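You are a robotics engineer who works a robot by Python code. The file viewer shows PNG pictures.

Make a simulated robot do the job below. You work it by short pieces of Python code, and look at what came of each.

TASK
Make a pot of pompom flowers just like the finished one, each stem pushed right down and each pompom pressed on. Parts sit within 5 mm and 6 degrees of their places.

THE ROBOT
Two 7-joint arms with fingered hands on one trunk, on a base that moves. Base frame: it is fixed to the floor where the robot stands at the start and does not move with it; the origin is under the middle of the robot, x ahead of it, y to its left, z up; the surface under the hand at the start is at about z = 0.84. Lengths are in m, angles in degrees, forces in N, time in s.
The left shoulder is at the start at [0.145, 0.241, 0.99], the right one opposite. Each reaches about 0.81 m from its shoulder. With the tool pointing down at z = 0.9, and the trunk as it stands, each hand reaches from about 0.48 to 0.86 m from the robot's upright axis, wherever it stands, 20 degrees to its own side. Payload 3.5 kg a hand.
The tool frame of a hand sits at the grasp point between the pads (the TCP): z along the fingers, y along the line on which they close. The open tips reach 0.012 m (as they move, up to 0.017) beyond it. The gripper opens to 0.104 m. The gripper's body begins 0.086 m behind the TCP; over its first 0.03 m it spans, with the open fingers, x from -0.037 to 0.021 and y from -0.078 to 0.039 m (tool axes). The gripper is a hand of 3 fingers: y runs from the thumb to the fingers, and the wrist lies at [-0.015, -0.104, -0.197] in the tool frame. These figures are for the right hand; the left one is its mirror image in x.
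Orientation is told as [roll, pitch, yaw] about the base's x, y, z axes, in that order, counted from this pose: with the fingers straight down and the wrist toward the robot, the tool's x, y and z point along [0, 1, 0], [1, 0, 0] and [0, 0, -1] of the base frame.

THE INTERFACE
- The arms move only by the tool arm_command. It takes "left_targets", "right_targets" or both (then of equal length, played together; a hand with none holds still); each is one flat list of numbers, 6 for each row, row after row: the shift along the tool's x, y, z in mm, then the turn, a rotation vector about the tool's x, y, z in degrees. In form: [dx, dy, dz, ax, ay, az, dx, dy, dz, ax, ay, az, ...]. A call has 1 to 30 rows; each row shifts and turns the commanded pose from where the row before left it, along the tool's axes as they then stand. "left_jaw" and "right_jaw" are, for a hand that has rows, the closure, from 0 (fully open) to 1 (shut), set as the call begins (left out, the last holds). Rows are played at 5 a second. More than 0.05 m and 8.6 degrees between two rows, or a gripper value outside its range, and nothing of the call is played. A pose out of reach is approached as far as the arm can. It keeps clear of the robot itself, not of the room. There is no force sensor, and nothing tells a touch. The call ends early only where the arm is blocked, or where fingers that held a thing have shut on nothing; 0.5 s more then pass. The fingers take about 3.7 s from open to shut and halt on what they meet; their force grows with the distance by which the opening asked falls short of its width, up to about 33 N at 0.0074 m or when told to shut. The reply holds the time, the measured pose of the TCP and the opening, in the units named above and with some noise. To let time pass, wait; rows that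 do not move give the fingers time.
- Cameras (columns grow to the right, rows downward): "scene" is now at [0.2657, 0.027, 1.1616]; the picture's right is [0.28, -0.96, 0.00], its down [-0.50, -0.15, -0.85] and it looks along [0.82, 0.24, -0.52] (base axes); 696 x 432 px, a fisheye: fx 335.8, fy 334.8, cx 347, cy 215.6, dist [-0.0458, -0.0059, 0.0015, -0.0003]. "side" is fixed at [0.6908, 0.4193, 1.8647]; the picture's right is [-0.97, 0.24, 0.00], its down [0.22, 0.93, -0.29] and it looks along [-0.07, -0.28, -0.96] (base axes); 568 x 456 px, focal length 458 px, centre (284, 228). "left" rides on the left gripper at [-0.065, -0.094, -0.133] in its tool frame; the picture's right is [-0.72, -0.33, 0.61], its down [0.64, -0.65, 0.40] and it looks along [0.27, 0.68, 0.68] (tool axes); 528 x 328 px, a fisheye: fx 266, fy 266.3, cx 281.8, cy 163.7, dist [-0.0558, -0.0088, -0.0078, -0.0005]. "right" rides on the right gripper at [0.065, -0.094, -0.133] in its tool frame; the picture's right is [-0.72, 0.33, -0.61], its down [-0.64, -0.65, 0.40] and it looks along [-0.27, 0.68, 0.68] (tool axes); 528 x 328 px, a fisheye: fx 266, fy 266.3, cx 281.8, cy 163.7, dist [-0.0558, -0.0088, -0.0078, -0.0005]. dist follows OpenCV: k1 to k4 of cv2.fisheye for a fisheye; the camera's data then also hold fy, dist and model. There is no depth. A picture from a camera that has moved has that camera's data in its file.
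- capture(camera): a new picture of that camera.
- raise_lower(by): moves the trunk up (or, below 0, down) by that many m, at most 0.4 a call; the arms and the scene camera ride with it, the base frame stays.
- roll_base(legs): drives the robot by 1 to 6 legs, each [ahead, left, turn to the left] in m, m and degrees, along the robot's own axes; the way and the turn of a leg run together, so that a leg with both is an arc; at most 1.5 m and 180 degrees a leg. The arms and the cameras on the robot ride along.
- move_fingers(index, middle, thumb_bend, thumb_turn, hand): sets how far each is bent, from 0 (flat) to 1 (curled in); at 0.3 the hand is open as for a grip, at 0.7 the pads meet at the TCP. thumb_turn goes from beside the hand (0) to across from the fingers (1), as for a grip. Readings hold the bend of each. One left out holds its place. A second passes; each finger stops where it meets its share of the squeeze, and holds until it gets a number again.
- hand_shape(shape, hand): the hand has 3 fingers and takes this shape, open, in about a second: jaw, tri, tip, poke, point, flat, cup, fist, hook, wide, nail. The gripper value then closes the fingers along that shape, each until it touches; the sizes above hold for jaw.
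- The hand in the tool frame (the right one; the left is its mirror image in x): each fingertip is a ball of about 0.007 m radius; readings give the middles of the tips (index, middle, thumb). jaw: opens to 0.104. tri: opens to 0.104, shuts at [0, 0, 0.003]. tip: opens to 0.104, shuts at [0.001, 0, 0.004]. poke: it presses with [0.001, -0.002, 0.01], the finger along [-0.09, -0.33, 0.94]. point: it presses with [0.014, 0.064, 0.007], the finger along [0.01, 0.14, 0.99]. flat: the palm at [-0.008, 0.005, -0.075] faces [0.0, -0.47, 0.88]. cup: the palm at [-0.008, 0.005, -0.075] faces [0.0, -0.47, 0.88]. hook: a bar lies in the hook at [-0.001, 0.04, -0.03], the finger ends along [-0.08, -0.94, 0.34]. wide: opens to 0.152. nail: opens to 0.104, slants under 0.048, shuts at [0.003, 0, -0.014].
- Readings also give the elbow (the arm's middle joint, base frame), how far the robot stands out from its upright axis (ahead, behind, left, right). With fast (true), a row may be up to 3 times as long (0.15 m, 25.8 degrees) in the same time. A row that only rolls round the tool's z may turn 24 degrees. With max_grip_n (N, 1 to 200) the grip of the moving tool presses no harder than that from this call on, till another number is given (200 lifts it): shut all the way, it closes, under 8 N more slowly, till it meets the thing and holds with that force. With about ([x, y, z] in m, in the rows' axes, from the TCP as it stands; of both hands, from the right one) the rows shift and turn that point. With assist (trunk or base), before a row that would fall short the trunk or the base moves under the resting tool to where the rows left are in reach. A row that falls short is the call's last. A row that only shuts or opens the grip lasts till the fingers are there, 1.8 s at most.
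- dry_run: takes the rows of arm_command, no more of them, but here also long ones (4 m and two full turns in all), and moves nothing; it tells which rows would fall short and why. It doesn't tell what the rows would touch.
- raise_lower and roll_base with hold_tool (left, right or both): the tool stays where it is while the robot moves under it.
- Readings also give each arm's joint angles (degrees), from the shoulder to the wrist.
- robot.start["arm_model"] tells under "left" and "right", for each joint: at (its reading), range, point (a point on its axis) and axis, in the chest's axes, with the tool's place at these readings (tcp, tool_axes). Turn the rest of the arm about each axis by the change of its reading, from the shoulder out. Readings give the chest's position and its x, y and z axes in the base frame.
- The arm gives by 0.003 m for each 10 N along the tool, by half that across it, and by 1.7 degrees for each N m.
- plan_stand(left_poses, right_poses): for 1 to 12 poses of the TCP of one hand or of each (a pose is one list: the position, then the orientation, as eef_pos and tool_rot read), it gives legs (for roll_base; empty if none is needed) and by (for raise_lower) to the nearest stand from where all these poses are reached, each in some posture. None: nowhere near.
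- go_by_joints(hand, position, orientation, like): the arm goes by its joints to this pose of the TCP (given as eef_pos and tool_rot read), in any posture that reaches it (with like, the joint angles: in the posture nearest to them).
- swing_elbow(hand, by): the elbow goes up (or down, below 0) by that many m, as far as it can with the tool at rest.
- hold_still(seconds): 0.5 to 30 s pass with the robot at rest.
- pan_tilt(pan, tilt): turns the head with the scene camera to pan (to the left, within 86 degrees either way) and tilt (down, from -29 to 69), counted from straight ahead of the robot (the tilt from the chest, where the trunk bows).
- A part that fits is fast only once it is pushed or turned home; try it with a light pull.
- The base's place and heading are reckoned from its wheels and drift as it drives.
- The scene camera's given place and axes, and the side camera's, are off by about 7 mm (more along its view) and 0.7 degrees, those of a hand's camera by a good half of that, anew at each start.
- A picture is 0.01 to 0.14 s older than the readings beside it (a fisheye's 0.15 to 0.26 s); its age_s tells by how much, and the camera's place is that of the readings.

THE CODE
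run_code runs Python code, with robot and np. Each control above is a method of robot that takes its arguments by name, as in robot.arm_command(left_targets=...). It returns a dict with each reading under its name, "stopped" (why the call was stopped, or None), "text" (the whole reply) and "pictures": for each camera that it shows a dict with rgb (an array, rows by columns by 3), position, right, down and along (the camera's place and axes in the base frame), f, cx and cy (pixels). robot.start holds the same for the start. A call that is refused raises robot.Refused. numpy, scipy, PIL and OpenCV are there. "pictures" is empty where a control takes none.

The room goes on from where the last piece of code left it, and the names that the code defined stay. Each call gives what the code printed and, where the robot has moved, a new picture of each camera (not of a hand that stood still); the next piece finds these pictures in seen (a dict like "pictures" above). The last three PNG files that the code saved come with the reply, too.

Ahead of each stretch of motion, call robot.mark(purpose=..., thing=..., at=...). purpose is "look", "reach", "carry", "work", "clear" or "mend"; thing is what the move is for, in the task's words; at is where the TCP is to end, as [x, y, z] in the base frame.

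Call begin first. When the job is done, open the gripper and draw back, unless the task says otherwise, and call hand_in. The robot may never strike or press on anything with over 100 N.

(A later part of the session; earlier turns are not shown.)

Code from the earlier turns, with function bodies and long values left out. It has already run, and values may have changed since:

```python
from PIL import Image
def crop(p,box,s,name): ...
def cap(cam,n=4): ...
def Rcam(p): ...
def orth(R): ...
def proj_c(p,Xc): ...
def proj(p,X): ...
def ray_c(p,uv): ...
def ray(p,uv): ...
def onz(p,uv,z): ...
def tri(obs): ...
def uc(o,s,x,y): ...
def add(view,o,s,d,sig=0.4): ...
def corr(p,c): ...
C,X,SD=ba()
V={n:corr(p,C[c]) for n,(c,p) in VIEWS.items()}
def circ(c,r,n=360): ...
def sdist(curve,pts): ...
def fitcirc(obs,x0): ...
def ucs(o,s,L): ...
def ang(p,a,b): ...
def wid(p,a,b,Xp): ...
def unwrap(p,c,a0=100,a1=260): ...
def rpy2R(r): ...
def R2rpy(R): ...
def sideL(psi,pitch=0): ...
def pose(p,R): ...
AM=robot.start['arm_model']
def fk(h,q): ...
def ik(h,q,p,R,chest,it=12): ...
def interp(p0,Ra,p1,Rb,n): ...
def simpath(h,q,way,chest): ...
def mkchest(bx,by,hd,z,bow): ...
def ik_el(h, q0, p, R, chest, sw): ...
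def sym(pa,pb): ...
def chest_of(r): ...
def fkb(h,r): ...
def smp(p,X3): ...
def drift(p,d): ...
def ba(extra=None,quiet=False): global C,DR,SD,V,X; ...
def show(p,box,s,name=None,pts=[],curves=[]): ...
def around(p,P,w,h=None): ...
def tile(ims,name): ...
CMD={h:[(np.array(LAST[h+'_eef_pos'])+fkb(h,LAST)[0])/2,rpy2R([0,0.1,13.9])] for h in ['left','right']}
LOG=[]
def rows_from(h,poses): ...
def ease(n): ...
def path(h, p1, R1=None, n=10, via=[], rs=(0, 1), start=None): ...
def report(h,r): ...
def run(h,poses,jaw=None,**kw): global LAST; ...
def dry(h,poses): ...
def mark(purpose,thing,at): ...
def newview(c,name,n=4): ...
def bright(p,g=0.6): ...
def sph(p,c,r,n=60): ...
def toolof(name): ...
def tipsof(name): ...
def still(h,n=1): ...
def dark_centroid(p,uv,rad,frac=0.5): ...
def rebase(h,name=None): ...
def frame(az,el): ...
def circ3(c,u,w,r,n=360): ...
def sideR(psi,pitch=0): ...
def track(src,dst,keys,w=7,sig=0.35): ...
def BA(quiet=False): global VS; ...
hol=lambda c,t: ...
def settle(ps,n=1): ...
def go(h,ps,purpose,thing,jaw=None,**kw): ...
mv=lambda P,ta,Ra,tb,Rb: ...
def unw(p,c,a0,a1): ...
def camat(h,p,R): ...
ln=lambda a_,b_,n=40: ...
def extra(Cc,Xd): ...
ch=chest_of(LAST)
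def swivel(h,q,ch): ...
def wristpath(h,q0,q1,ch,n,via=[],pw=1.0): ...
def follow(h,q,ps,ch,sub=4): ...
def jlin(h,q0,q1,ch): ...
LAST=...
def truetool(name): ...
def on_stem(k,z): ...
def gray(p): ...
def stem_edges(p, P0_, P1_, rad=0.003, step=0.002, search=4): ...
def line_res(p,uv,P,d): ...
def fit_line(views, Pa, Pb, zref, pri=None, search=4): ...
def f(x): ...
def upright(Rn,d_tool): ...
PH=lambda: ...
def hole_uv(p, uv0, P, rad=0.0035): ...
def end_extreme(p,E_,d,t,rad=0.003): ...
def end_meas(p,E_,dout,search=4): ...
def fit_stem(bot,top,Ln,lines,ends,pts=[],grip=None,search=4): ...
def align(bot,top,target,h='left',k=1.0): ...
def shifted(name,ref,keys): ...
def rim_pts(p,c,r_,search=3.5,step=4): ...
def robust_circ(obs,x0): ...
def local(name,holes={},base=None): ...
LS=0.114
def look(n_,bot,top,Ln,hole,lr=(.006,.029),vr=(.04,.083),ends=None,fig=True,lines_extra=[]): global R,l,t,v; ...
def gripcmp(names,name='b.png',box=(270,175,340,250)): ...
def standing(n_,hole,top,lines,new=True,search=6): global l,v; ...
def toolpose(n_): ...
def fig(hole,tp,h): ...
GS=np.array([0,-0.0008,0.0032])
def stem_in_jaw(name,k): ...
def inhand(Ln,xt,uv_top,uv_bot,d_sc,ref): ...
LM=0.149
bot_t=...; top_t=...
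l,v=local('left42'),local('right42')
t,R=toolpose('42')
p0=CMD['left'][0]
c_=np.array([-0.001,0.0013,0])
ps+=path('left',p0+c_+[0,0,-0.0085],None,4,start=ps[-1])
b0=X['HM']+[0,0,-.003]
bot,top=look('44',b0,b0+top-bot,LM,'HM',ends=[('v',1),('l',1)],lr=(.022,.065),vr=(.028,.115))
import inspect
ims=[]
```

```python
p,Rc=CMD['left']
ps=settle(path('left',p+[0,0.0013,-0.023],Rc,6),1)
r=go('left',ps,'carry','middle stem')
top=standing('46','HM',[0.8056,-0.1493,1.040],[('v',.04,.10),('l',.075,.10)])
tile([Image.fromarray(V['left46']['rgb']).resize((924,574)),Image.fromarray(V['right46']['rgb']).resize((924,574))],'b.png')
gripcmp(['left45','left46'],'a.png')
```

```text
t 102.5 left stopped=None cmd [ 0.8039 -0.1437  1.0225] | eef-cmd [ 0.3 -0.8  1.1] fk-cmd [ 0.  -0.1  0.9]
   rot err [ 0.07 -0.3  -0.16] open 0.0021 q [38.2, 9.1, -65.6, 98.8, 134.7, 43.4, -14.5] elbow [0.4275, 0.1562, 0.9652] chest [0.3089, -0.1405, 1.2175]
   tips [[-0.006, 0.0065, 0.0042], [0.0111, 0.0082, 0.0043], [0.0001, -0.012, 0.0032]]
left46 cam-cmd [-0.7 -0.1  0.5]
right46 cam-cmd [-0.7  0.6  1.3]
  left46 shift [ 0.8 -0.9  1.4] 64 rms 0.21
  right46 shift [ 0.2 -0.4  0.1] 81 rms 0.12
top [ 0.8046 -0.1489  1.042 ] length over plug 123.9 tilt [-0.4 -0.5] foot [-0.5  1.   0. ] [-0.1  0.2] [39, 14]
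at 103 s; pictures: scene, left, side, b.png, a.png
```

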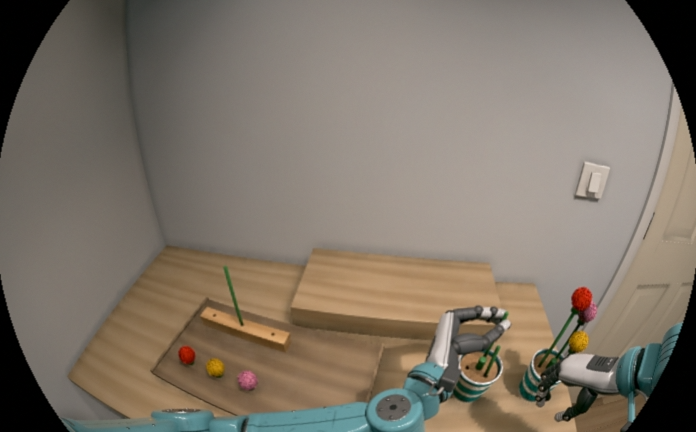

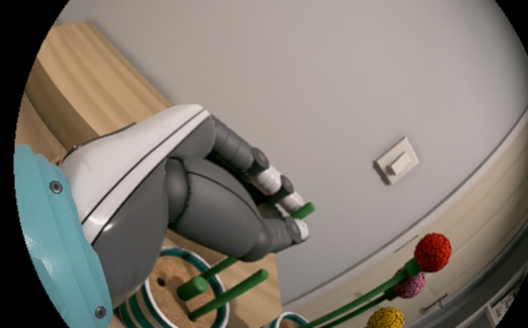

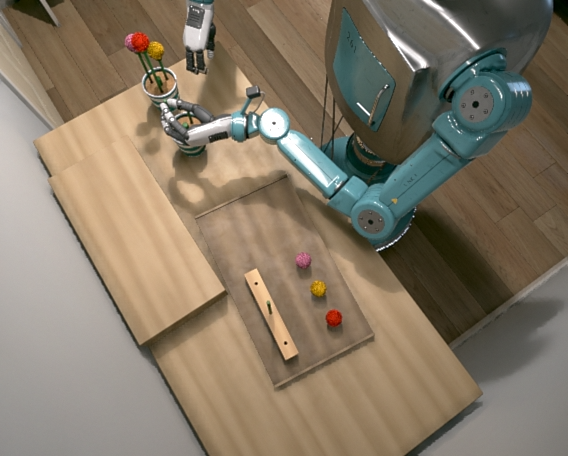

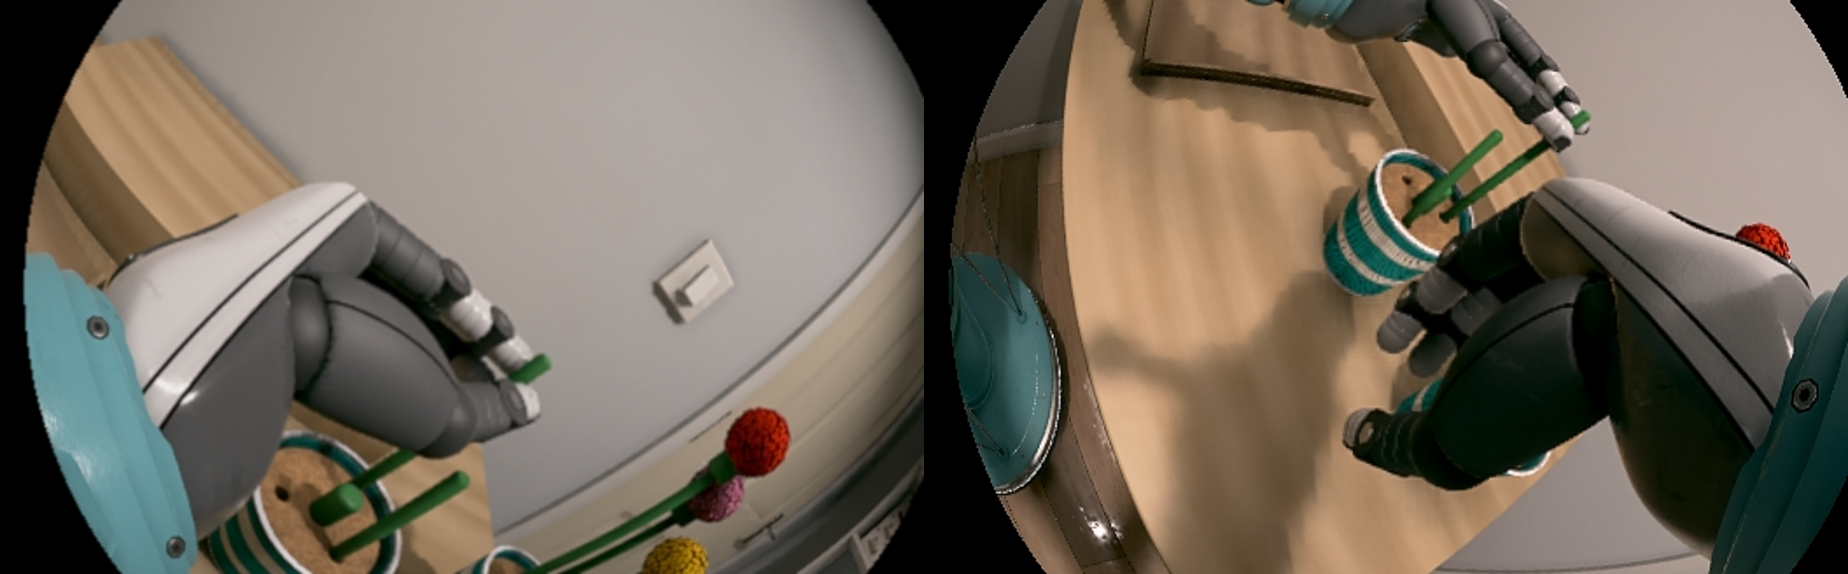

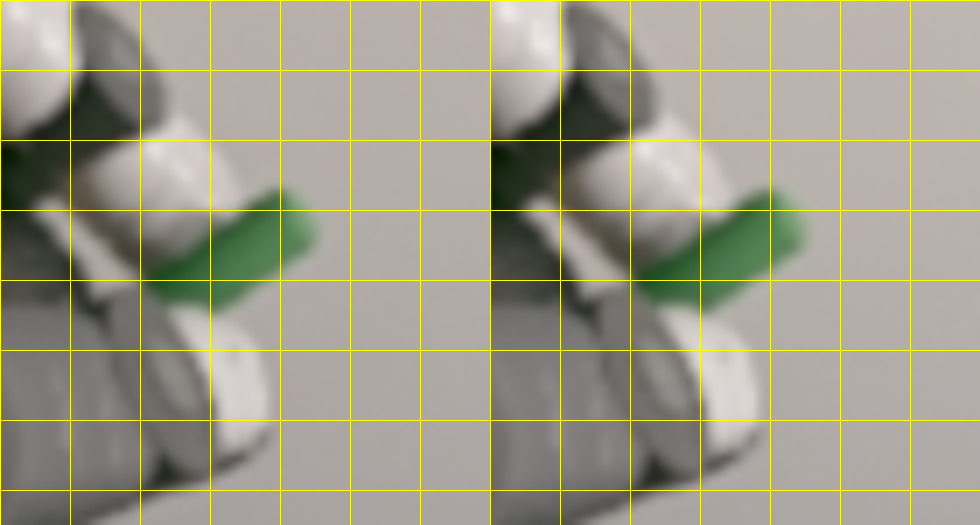

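```python
for h,c,r in LOG[-16:]:
    print(h,r['clock'],c[0].round(4),np.round(R2rpy(c[1]),1),r[h+'_opening'],np.round(r[h+'_joint angles']),r[h+'_elbow'],r[h+'_fingertips'])
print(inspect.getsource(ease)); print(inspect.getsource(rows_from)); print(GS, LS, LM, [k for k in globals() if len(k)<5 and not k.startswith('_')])
```

```text
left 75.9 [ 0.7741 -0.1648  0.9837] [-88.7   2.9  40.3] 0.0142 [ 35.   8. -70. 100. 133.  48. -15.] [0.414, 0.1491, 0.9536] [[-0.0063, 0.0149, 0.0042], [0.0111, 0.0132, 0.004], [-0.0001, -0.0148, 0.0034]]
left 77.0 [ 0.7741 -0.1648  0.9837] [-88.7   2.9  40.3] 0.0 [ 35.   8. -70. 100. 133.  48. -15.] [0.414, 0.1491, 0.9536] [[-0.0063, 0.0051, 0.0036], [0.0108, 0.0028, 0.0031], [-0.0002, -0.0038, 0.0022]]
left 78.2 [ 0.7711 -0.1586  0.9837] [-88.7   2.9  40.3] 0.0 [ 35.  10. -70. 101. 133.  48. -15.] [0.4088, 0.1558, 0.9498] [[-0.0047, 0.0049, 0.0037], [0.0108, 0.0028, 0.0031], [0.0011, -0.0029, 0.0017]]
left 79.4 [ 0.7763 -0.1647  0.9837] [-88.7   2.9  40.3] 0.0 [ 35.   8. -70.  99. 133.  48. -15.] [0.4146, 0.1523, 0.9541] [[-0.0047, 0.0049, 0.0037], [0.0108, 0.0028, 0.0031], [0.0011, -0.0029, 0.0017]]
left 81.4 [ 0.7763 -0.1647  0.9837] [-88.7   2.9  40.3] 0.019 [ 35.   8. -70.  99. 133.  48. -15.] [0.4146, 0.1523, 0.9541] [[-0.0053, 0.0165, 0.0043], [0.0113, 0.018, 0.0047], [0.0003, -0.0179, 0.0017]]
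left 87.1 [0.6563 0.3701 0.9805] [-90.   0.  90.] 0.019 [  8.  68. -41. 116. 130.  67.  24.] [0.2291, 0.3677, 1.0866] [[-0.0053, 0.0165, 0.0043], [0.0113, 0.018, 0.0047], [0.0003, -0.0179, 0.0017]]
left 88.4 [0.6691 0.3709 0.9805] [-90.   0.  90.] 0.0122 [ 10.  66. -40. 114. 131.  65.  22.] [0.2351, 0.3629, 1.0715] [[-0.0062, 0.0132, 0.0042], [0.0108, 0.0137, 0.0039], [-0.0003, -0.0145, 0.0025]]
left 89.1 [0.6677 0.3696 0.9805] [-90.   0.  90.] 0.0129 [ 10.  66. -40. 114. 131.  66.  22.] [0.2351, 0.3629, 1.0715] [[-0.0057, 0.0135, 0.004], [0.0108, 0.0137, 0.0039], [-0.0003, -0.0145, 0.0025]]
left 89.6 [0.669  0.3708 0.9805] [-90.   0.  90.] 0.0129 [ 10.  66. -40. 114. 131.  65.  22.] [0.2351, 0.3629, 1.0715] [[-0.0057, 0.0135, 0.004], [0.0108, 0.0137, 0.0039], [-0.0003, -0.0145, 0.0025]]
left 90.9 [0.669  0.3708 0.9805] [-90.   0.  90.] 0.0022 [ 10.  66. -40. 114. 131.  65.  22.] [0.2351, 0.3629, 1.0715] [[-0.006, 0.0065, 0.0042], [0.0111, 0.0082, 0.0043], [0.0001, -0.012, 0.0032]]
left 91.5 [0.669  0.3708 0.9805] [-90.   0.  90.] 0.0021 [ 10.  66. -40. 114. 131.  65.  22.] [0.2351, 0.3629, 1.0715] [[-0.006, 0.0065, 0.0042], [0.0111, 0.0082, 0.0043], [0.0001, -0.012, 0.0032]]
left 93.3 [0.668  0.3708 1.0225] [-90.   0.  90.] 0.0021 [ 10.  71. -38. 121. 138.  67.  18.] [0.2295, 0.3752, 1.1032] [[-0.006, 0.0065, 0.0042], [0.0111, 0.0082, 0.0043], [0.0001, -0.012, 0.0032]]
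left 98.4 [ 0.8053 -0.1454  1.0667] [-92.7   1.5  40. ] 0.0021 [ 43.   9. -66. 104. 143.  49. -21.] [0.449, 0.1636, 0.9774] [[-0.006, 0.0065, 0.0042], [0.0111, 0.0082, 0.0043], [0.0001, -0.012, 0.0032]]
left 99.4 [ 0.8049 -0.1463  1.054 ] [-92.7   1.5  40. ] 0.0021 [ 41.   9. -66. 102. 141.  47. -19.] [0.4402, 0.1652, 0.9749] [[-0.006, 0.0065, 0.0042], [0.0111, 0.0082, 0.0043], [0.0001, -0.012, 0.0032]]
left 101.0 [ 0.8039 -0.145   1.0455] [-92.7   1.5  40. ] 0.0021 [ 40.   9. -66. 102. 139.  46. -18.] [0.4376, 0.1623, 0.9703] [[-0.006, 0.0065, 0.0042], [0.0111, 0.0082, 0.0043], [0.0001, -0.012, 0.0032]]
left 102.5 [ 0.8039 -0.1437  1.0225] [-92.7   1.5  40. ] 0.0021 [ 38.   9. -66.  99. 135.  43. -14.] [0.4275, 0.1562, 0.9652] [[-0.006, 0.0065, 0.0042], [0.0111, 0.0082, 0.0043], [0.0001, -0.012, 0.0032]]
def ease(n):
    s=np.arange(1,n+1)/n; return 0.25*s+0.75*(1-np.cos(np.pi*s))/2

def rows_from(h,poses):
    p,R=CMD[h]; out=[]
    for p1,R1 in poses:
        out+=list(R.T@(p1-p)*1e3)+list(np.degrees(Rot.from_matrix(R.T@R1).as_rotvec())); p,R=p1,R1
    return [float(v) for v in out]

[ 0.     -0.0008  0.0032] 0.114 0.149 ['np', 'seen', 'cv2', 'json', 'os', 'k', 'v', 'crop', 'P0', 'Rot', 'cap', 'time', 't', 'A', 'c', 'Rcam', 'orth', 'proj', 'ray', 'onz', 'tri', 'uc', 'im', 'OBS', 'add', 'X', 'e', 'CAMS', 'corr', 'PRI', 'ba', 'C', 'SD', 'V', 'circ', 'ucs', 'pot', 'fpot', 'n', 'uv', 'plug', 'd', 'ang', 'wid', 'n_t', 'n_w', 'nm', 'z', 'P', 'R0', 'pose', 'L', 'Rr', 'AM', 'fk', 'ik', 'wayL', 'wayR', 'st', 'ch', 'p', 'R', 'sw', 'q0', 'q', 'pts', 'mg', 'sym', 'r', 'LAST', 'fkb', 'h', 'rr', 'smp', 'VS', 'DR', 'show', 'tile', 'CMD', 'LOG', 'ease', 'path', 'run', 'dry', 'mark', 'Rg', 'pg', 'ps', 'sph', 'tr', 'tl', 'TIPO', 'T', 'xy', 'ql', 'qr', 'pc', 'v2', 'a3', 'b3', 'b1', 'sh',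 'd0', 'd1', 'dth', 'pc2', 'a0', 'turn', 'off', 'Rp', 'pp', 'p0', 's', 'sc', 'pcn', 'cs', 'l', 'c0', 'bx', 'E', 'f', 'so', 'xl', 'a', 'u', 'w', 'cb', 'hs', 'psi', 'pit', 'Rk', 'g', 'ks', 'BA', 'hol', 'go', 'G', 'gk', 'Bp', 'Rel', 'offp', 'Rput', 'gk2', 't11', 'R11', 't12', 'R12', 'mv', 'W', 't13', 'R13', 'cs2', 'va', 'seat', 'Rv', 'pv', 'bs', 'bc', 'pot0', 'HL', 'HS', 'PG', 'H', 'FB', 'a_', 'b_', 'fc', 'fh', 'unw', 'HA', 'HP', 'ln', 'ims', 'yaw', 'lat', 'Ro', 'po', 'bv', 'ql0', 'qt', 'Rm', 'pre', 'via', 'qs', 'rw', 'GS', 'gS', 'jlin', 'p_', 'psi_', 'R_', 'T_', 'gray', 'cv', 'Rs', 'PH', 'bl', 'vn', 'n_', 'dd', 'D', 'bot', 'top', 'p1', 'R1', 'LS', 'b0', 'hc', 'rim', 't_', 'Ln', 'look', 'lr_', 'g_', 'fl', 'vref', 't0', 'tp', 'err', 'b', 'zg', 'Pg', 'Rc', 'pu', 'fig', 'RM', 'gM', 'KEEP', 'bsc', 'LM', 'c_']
at 103 s; pictures: none, as the robot has not moved
```

```python
def handpts(o=.018):
    segs=[([-.006,o,.004],[-.008,.04,-.06],.008,.011),([.011,o,.004],[.015,.04,-.06],.008,.013),([0,-o,.002],[0,-.042,-.03],.008,.012),([0,-.042,-.03],[0,-.025,-.085],.012,.02),([.003,.03,-.065],[.008,-.045,-.125],.025,.03),([.008,-.045,-.125],[.015,-.104,-.197],.03,.04),([-.065,-.094,-.133],[-.065,-.094,-.134],.02,.02)]
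    return np.array([np.r_[np.array(a)+(np.array(b)-a)*s,r0+(r1-r0)*s] for a,b,r0,r1 in segs for s in np.linspace(0,1,10)])
def rod(a,b,r): return np.c_[np.linspace(a,b,30),np.full(30,r)]
def clear(ps,obs,o=.018,sub=3,h='left'):
    H_=handpts(o); out=[]; p,R=CMD[h]
    for p1,R1 in ps:
        m=9
        for a_,b_ in interp(p,R,p1,R1,sub):
            W=a_+H_[:,:3]@b_.T; m=min(m,(np.linalg.norm(W[:,None]-obs[None,:,:3],axis=2)-H_[:,3:]-obs[:,3]).min())
        out.append(m); p,R=p1,R1
    return (np.array(out)*1e3).round().astype(int)
p,Rc=CMD['left']; RL=sideL(-3); gL=on_stem('L',1.0155)-RL@GS+[-.0008,.0007,0]
ps1=path('left',gL,RL,27,via=[p+[0,0,.10],p+[0,0,.11],[.66,.05,1.06],gL-RL[:,2]*.12,gL-RL[:,2]*.07],rs=(.1,.85))
ps=still('left',2)+settle(ps1,1)
print(gL); print(np.array([a for a,b in ps]).round(3))
print('M',clear(ps,rod(X['HM'],[.8046,-.1489,1.040],.003))); print('L',clear(ps,rod(X['Lb'],X['Ltop'],.003)))
print(np.abs(np.array(rows_from('left',ps)).reshape(-1,6)).max(0)); dry('left',ps)
print(follow('left',np.array(LAST['left_joint angles']),ps[2::3],ch).round(0))
```

```text
[0.68585165 0.30247539 1.0155    ]
[[ 0.804 -0.144  1.023]
 [ 0.804 -0.144  1.023]
 [ 0.804 -0.144  1.03 ]
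 [ 0.804 -0.144  1.04 ]
 [ 0.803 -0.143  1.052]
 [ 0.802 -0.141  1.068]
 [ 0.797 -0.133  1.083]
 [ 0.786 -0.117  1.093]
 [ 0.774 -0.098  1.096]
 [ 0.761 -0.076  1.095]
 [ 0.748 -0.053  1.092]
 [ 0.734 -0.028  1.088]
 [ 0.72  -0.002  1.083]
 [ 0.706  0.024  1.078]
 [ 0.693  0.052  1.071]
 [ 0.68   0.08   1.065]
 [ 0.668  0.108  1.059]
 [ 0.657  0.136  1.052]
 [ 0.647  0.163  1.046]
 [ 0.638  0.19   1.04 ]
 [ 0.632  0.215  1.034]
 [ 0.628  0.24   1.029]
 [ 0.627  0.262  1.024]
 [ 0.631  0.282  1.02 ]
 [ 0.642  0.296  1.017]
 [ 0.656  0.302  1.016]
 [ 0.669  0.303  1.016]
 [ 0.679  0.303  1.016]
 [ 0.686  0.302  1.016]
 [ 0.686  0.302  1.016]]
M [  5   5   5   4   5  11  20  35  53  72  92 114 138 164 191 219 248 277 305 332 357 379 399 416 429 434 430 426 423 423]
L [330 330 330 330 329 328 325 322 312 291 268 244 219 195 173 152 134 119 107  92  75  61  51  43  34  23  14   8   6   6]
[16.0335312  24.02612695 26.61068889  3.31225967  0.13411726  0.17475748]
every row is in reach
left fingertips at the last pose, as now bent (base frame): [[0.692, 0.309, 1.022], [0.691, 0.31, 1.005], [0.689, 0.291, 1.016]]
[[ 39.   9. -66. 100. 137.  45. -16.   0.  43.  16.  96.]
 [ 42.  10. -65. 106. 144.  49. -22.   0.  44.  17.  98.]
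 [ 41.  15. -63. 118. 147.  60. -27.   0.  43.  19.  97.]
 [ 34.  24. -61. 130. 141.  67. -27.   0.  38.  23.  96.]
 [ 24.  35. -58. 139. 134.  72. -22.   0.  32.  27.  97.]
 [ 15.  48. -53. 142. 128.  76. -12.   0.  27.  31. 100.]
 [  7.  59. -47. 141. 126.  80.  -0.   0.  23.  34. 104.]
 [  5.  67. -42. 135. 130.  78.  11.   0.  22.  36. 108.]
 [ 11.  64. -41. 127. 134.  72.  10.   0.  24.  36. 106.]
 [ 14.  61. -41. 125. 135.  70.   7.   0.  25.  35. 105.]]
at 103 s; pictures: scene, side
```

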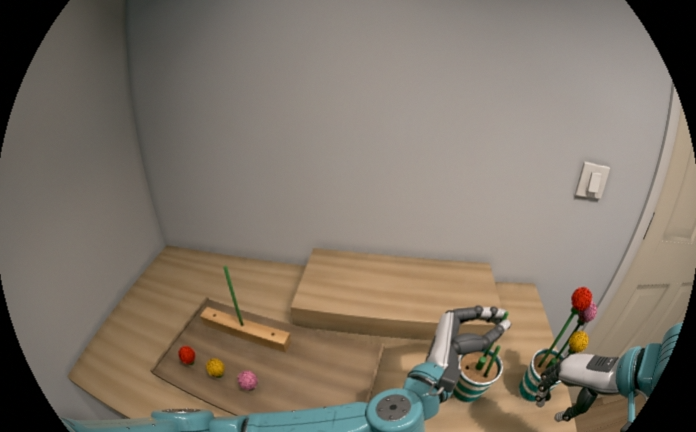

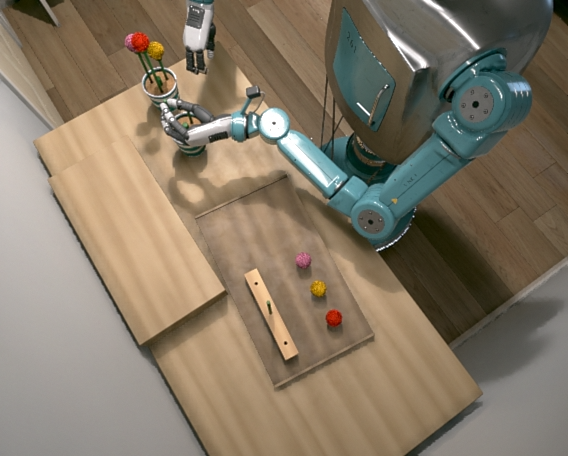

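```python
r=go('left',still('left',1),'clear','middle stem',jaw=0.8)
topM=standing('47','HM',[0.8046,-0.1489,1.039],[('v',.04,.10),('l',.075,.10)])
tile([Image.fromarray(V['left47']['rgb']).resize((924,574)),Image.fromarray(V['right47']['rgb']).resize((924,574))],'b.png')
print(AM['left']['range'])
```

```text
t 103.9 left stopped=None cmd [ 0.8039 -0.1437  1.0225] | eef-cmd [ 0.3 -0.8  1.1] fk-cmd [0.2 0.2 0.8]
   rot err [ 0.07 -0.3  -0.16] open 0.0202 q [38.2, 9.1, -65.6, 98.8, 134.7, 43.5, -14.5] elbow [0.4275, 0.1562, 0.9652] chest [0.3089, -0.1405, 1.2175]
   tips [[-0.0054, 0.018, 0.0036], [0.0112, 0.0168, 0.0034], [-0.0004, -0.0183, 0.0024]]
left47 cam-cmd [-0.7 -0.2  0.6]
right47 cam-cmd [-0.7  0.6  1.3]
  left47 shift [ 1.1 -1.   0.3] 62 rms 0.22
  right47 shift [ 0.1 -0.4  0.2] 70 rms 0.1
top [ 0.8032 -0.1483  1.039 ] length over plug 120.9 tilt [-1.  -0.5] foot [-0.6  1.7  0. ] [ 0.1 -0.2] [38, 9]
[[-66.0, 170.0], [-23.0, 147.0], [-147.0, 147.0], [2.0, 144.0], [-164.0, 164.0], [-115.0, 115.0], [-172.0, 172.0]]
at 104 s; pictures: scene, left, side, b.png
```

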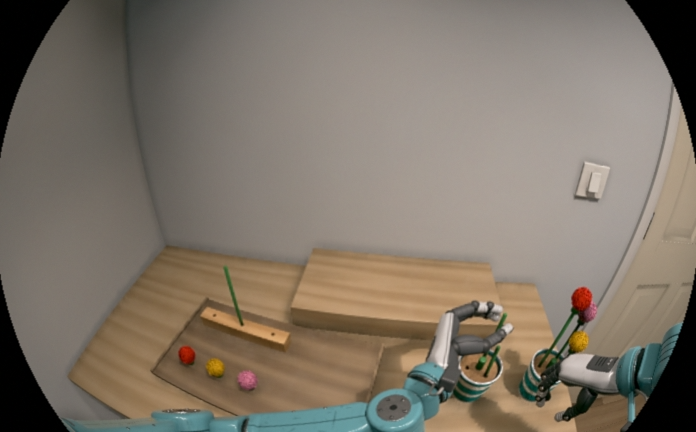

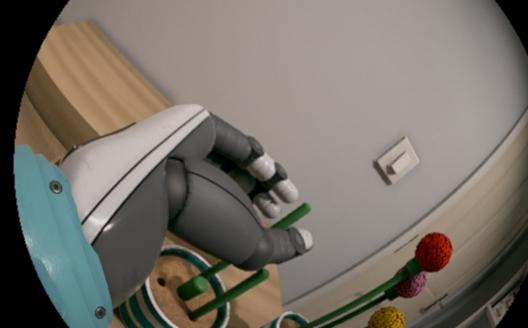

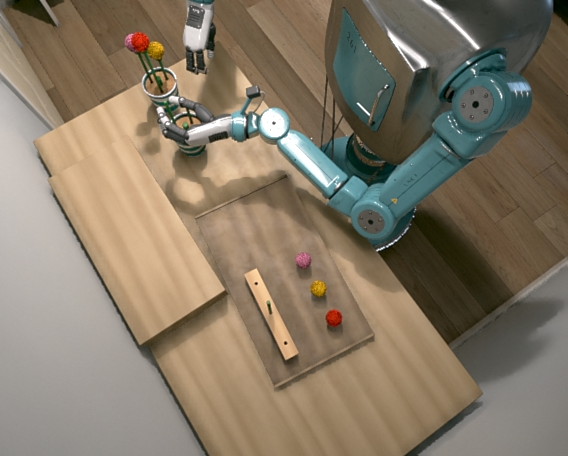

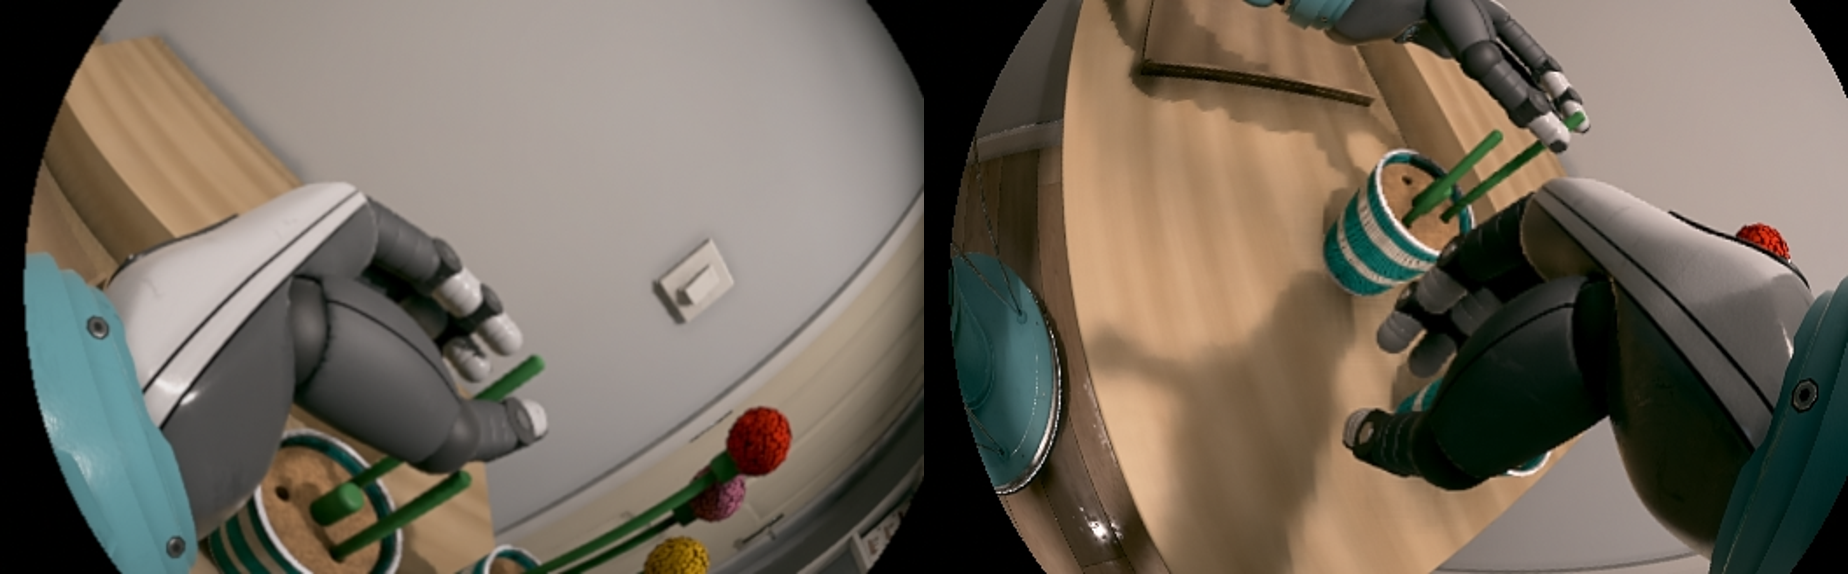

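```python
p,Rc=CMD['left']
ps=settle(path('left',gL,RL,27,via=[p+[0,0,.10],p+[0,0,.11],[.72,.07,1.06],gL-RL[:,2]*.10,gL-RL[:,2]*.065],rs=(.1,.85)),1)
print('M',clear(ps,rod(X['HM'],topM,.003))); print('L',clear(ps,rod(X['Lb'],X['Ltop'],.003)))
r=go('left',ps,'reach','long stem')
stem_in_jaw('left48','L')
```

```text
M [  4   4   4  11  21  36  53  69  86 107 130 155 181 209 237 265 292 318 342 364 385 404 420 430 428 425 422 422]
L [330 330 329 328 324 320 311 291 267 242 216 191 166 143 122 105  92  80  65  50  39  34  30  22  14   8   6   6]
t 109.7 left stopped=None cmd [0.6859 0.3025 1.0155] | eef-cmd [ 1.9 -0.1 -0.8] fk-cmd [ 1.6 -0.3 -0.6]
   rot err [ 0.21  0.09 -0.2 ] open 0.0202 q [14.2, 60.6, -42.0, 124.2, 134.5, 70.1, 7.6] elbow [0.25, 0.3562, 1.0569] chest [0.3094, -0.1402, 1.217]
   tips [[-0.0054, 0.018, 0.0036], [0.0112, 0.0168, 0.0034], [-0.0004, -0.0183, 0.0024]]
left48 cam-cmd [ 0.7 -0.4 -0.1]
stem in tool (by pose) [[-0.0, -0.6, 2.8], [-1.0, -1.5, 2.1], [-0.7, -1.2, 2.4]]  across the view: 1.16 px 10  (per mm z: 0.86, y: -1.26)
at 110 s; pictures: scene, left, side, a.png
```

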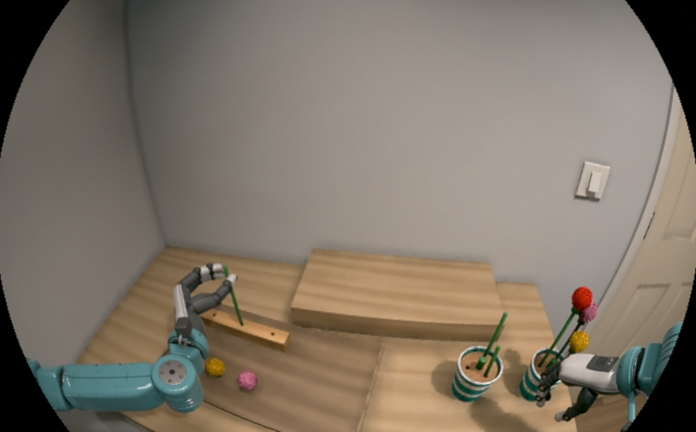

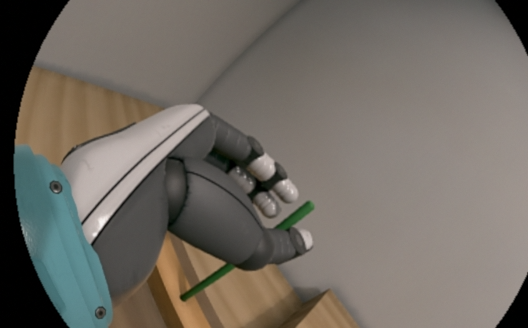

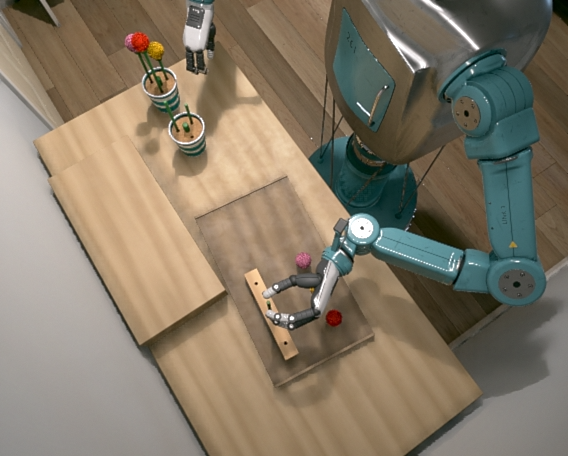

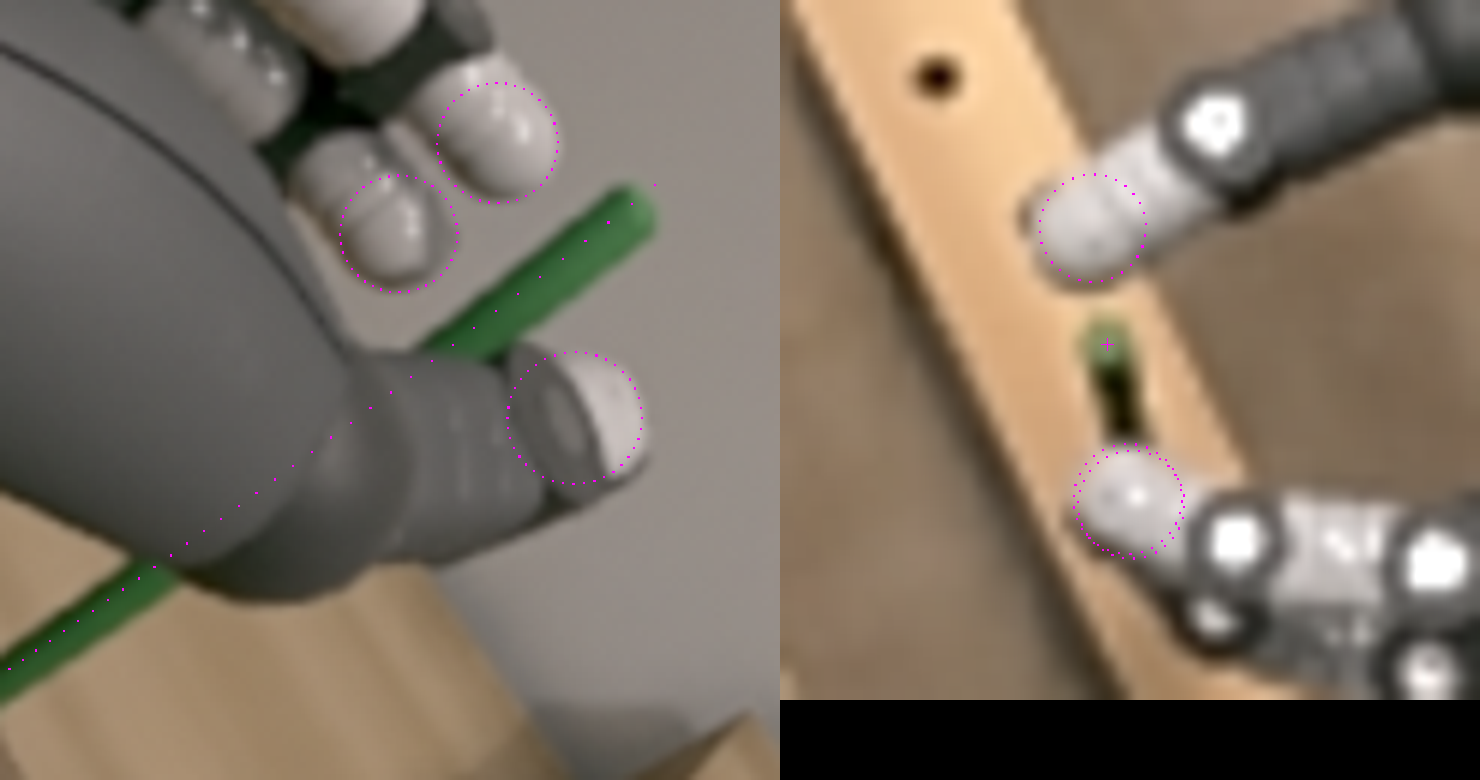

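```python
p,Rc=CMD['left']
r=go('left',settle([(p+Rc@[0,0,-.0017],Rc)],1),'reach','long stem')
stem_in_jaw('left49','L')
```

```text
t 110.2 left stopped=None cmd [0.6842 0.3026 1.0155] | eef-cmd [ 1.5 -0.1  0. ] fk-cmd [ 1.9 -0.1 -0.5]
   rot err [ 0.3   0.08 -0.2 ] open 0.0202 q [14.0, 60.9, -42.0, 124.4, 134.5, 70.2, 7.7] elbow [0.2525, 0.3508, 1.053] chest [0.3093, -0.1402, 1.2171]
   tips [[-0.0054, 0.018, 0.0036], [0.0112, 0.0168, 0.0034], [-0.0004, -0.0183, 0.0024]]
left49 cam-cmd [ 1.5  0.1 -0.2]
stem in tool (by pose) [[-0.0, -1.1, 3.7], [-0.1, -1.4, 4.2], [-0.7, -1.5, 3.8]]  across the view: 0.80 px 10  (per mm z: 0.87, y: -1.27)
at 110 s; pictures: scene, side, a.png
```

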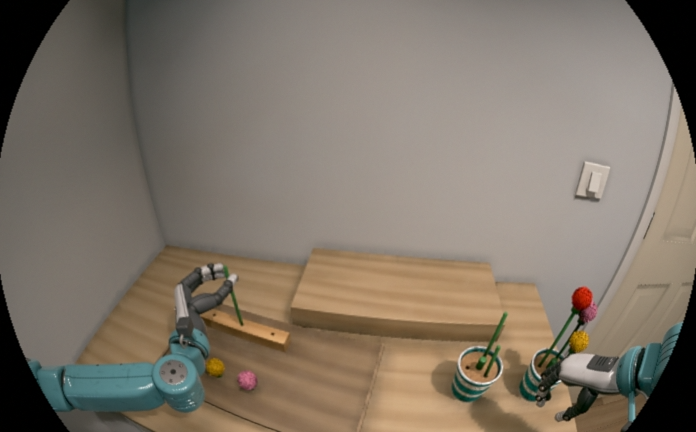

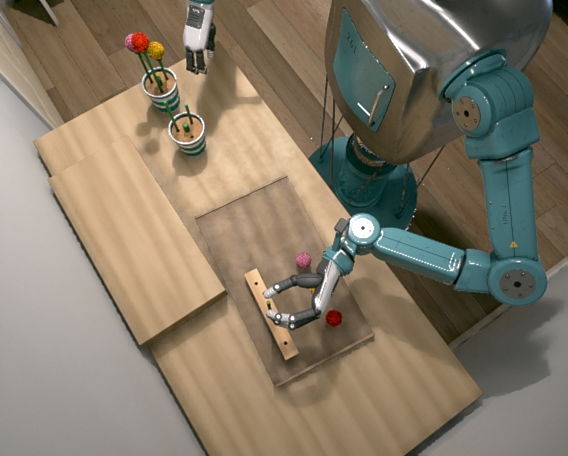

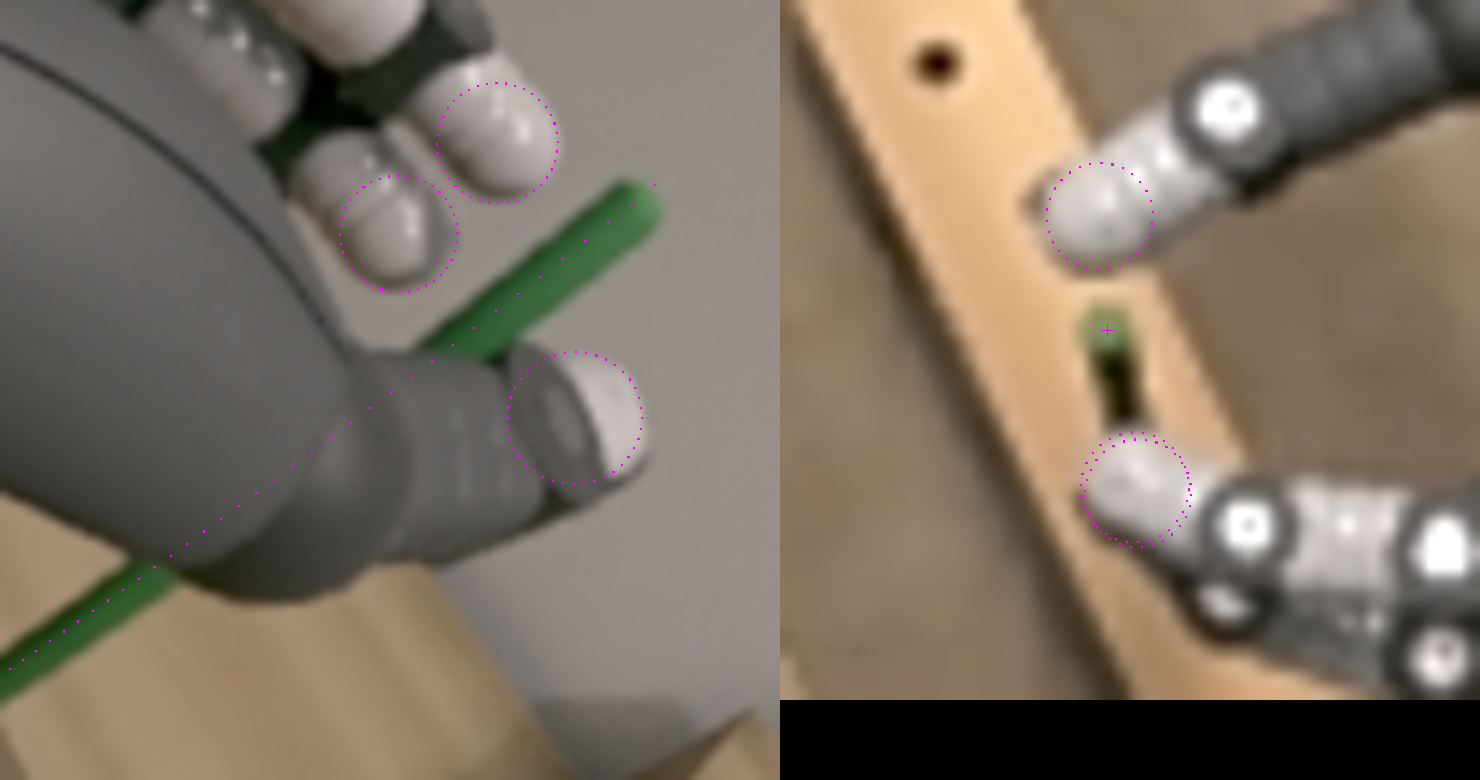

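```python
r=go('left',still('left',2),'reach','long stem',jaw=1.0,max_grip_n=5)
stem_in_jaw('left50','L'); gripcmp(['left46','left50'],'b.png')
```

```text
t 111.7 left stopped=None cmd [0.6842 0.3026 1.0155] | eef-cmd [ 1.6 -0.1  0. ] fk-cmd [ 2.  -0.1 -0.3]
   rot err [ 0.3   0.08 -0.2 ] open 0.0012 q [14.0, 60.9, -42.0, 124.4, 134.4, 70.2, 7.7] elbow [0.2525, 0.3508, 1.053] chest [0.3094, -0.1402, 1.217]
   tips [[-0.0065, 0.0089, 0.0044], [0.0108, 0.0089, 0.0039], [-0.0005, -0.0083, 0.0029]]
left50 cam-cmd [ 1.6  0.1 -0.2]
stem in tool (by pose) [[-0.0, -1.1, 3.6], [-0.1, -1.5, 4.1], [-0.5, -1.4, 3.7]]  across the view: -0.42 px 8  (per mm z: 0.87, y: -1.27)
at 112 s; pictures: scene, left, side, a.png, b.png
```

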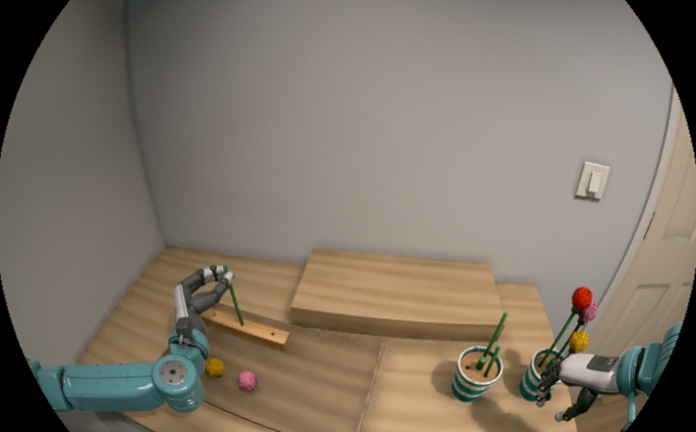

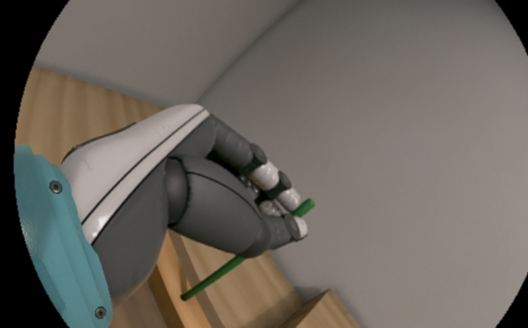

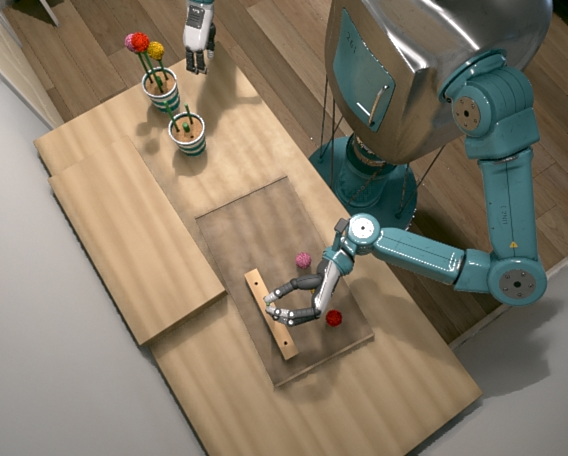

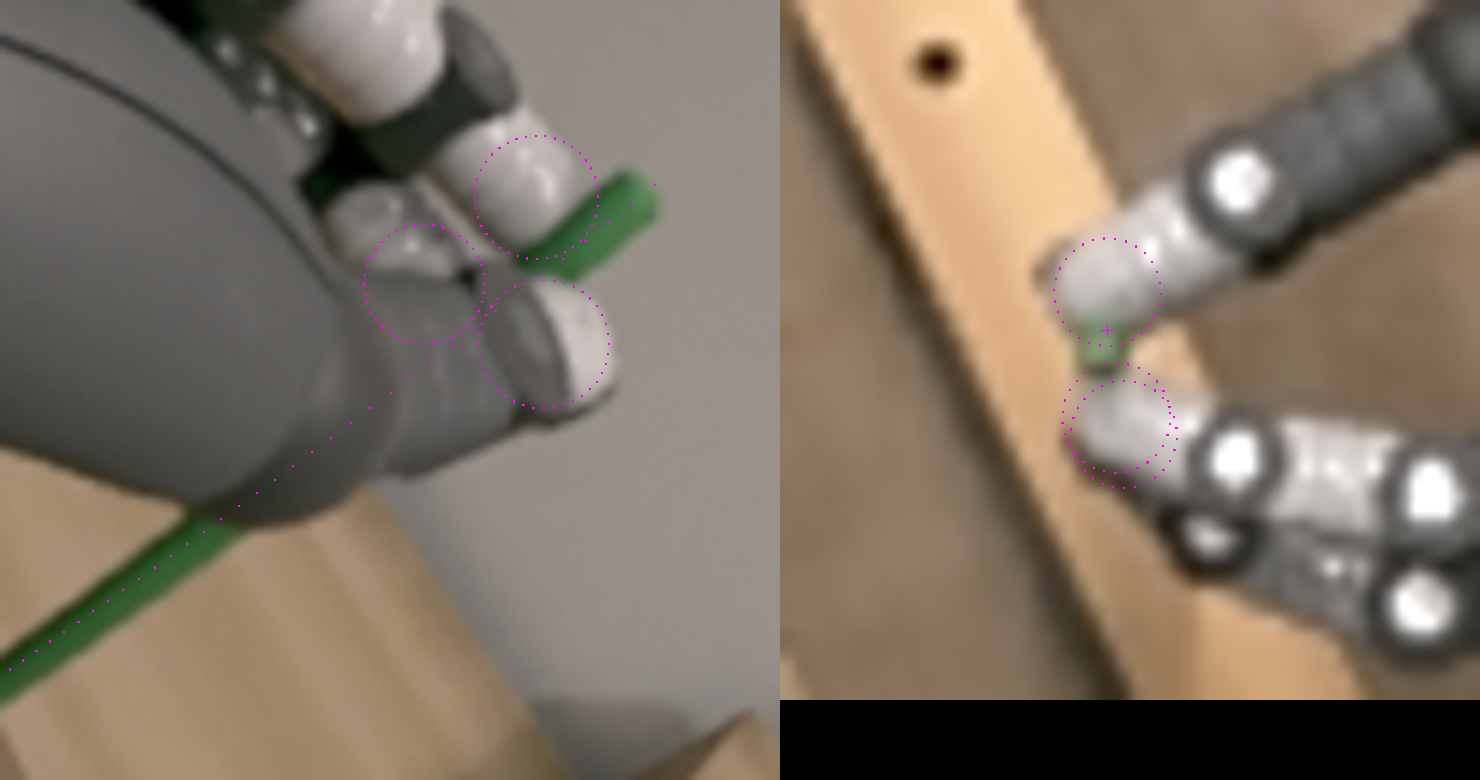

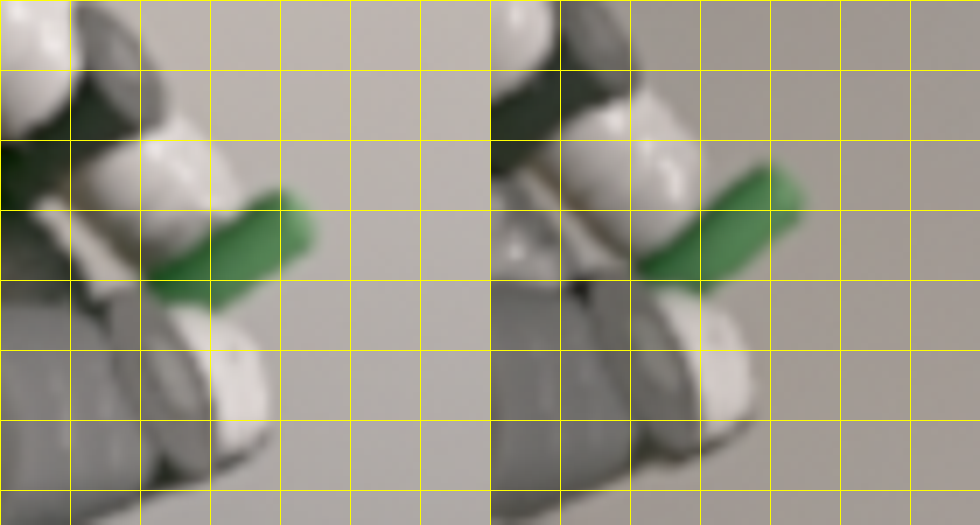

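```python
sc0=newview('scene','scene50')
p,Rc=CMD['left']
r=go('left',settle(path('left',p+[.0005,-.0005,.042],Rc,7),1),'carry','long stem')
l=newview('left','left51'); sc=newview('scene','scene51'); t,R=toolof('left51'); LL=.184
a_t=np.array([-.016,.0005,.0038]); b_t=a_t+[LL,0,0]
cv=[ln(t+R@a_t,t+R@b_t,30)]
tile([show(bright(l,.7),(160,185,330,320),5,curves=cv),show(sc,around(sc,X['Lb'],30),11,curves=cv,pts=[X['Lb']])],'a.png'); gripcmp(['left50','left51'],'b.png')
print(proj(l,t+R@b_t),proj(sc,t+R@b_t),around(sc,X['Lb'],30))
```

```text
t 113.3 left stopped=None cmd [0.6847 0.3021 1.0575] | eef-cmd [1.5 0.7 0.3] fk-cmd [1.8 0.6 0.5]
   rot err [ 0.31  0.18 -0.2 ] open 0.0009 q [16.3, 64.1, -38.8, 130.6, 141.8, 72.5, 2.5] elbow [0.2528, 0.3631, 1.0725] chest [0.3094, -0.1403, 1.217]
   tips [[-0.006, 0.0101, 0.004], [0.0108, 0.0089, 0.0039], [-0.0005, -0.0083, 0.0029]]
left51 cam-cmd [ 0.9 -0.9  1.2]
[[168.96452588 304.45201103]] [[240.33549308 319.5436767 ]] [212, 294, 272, 354]
at 113 s; pictures: scene, left, side, a.png, b.png
```

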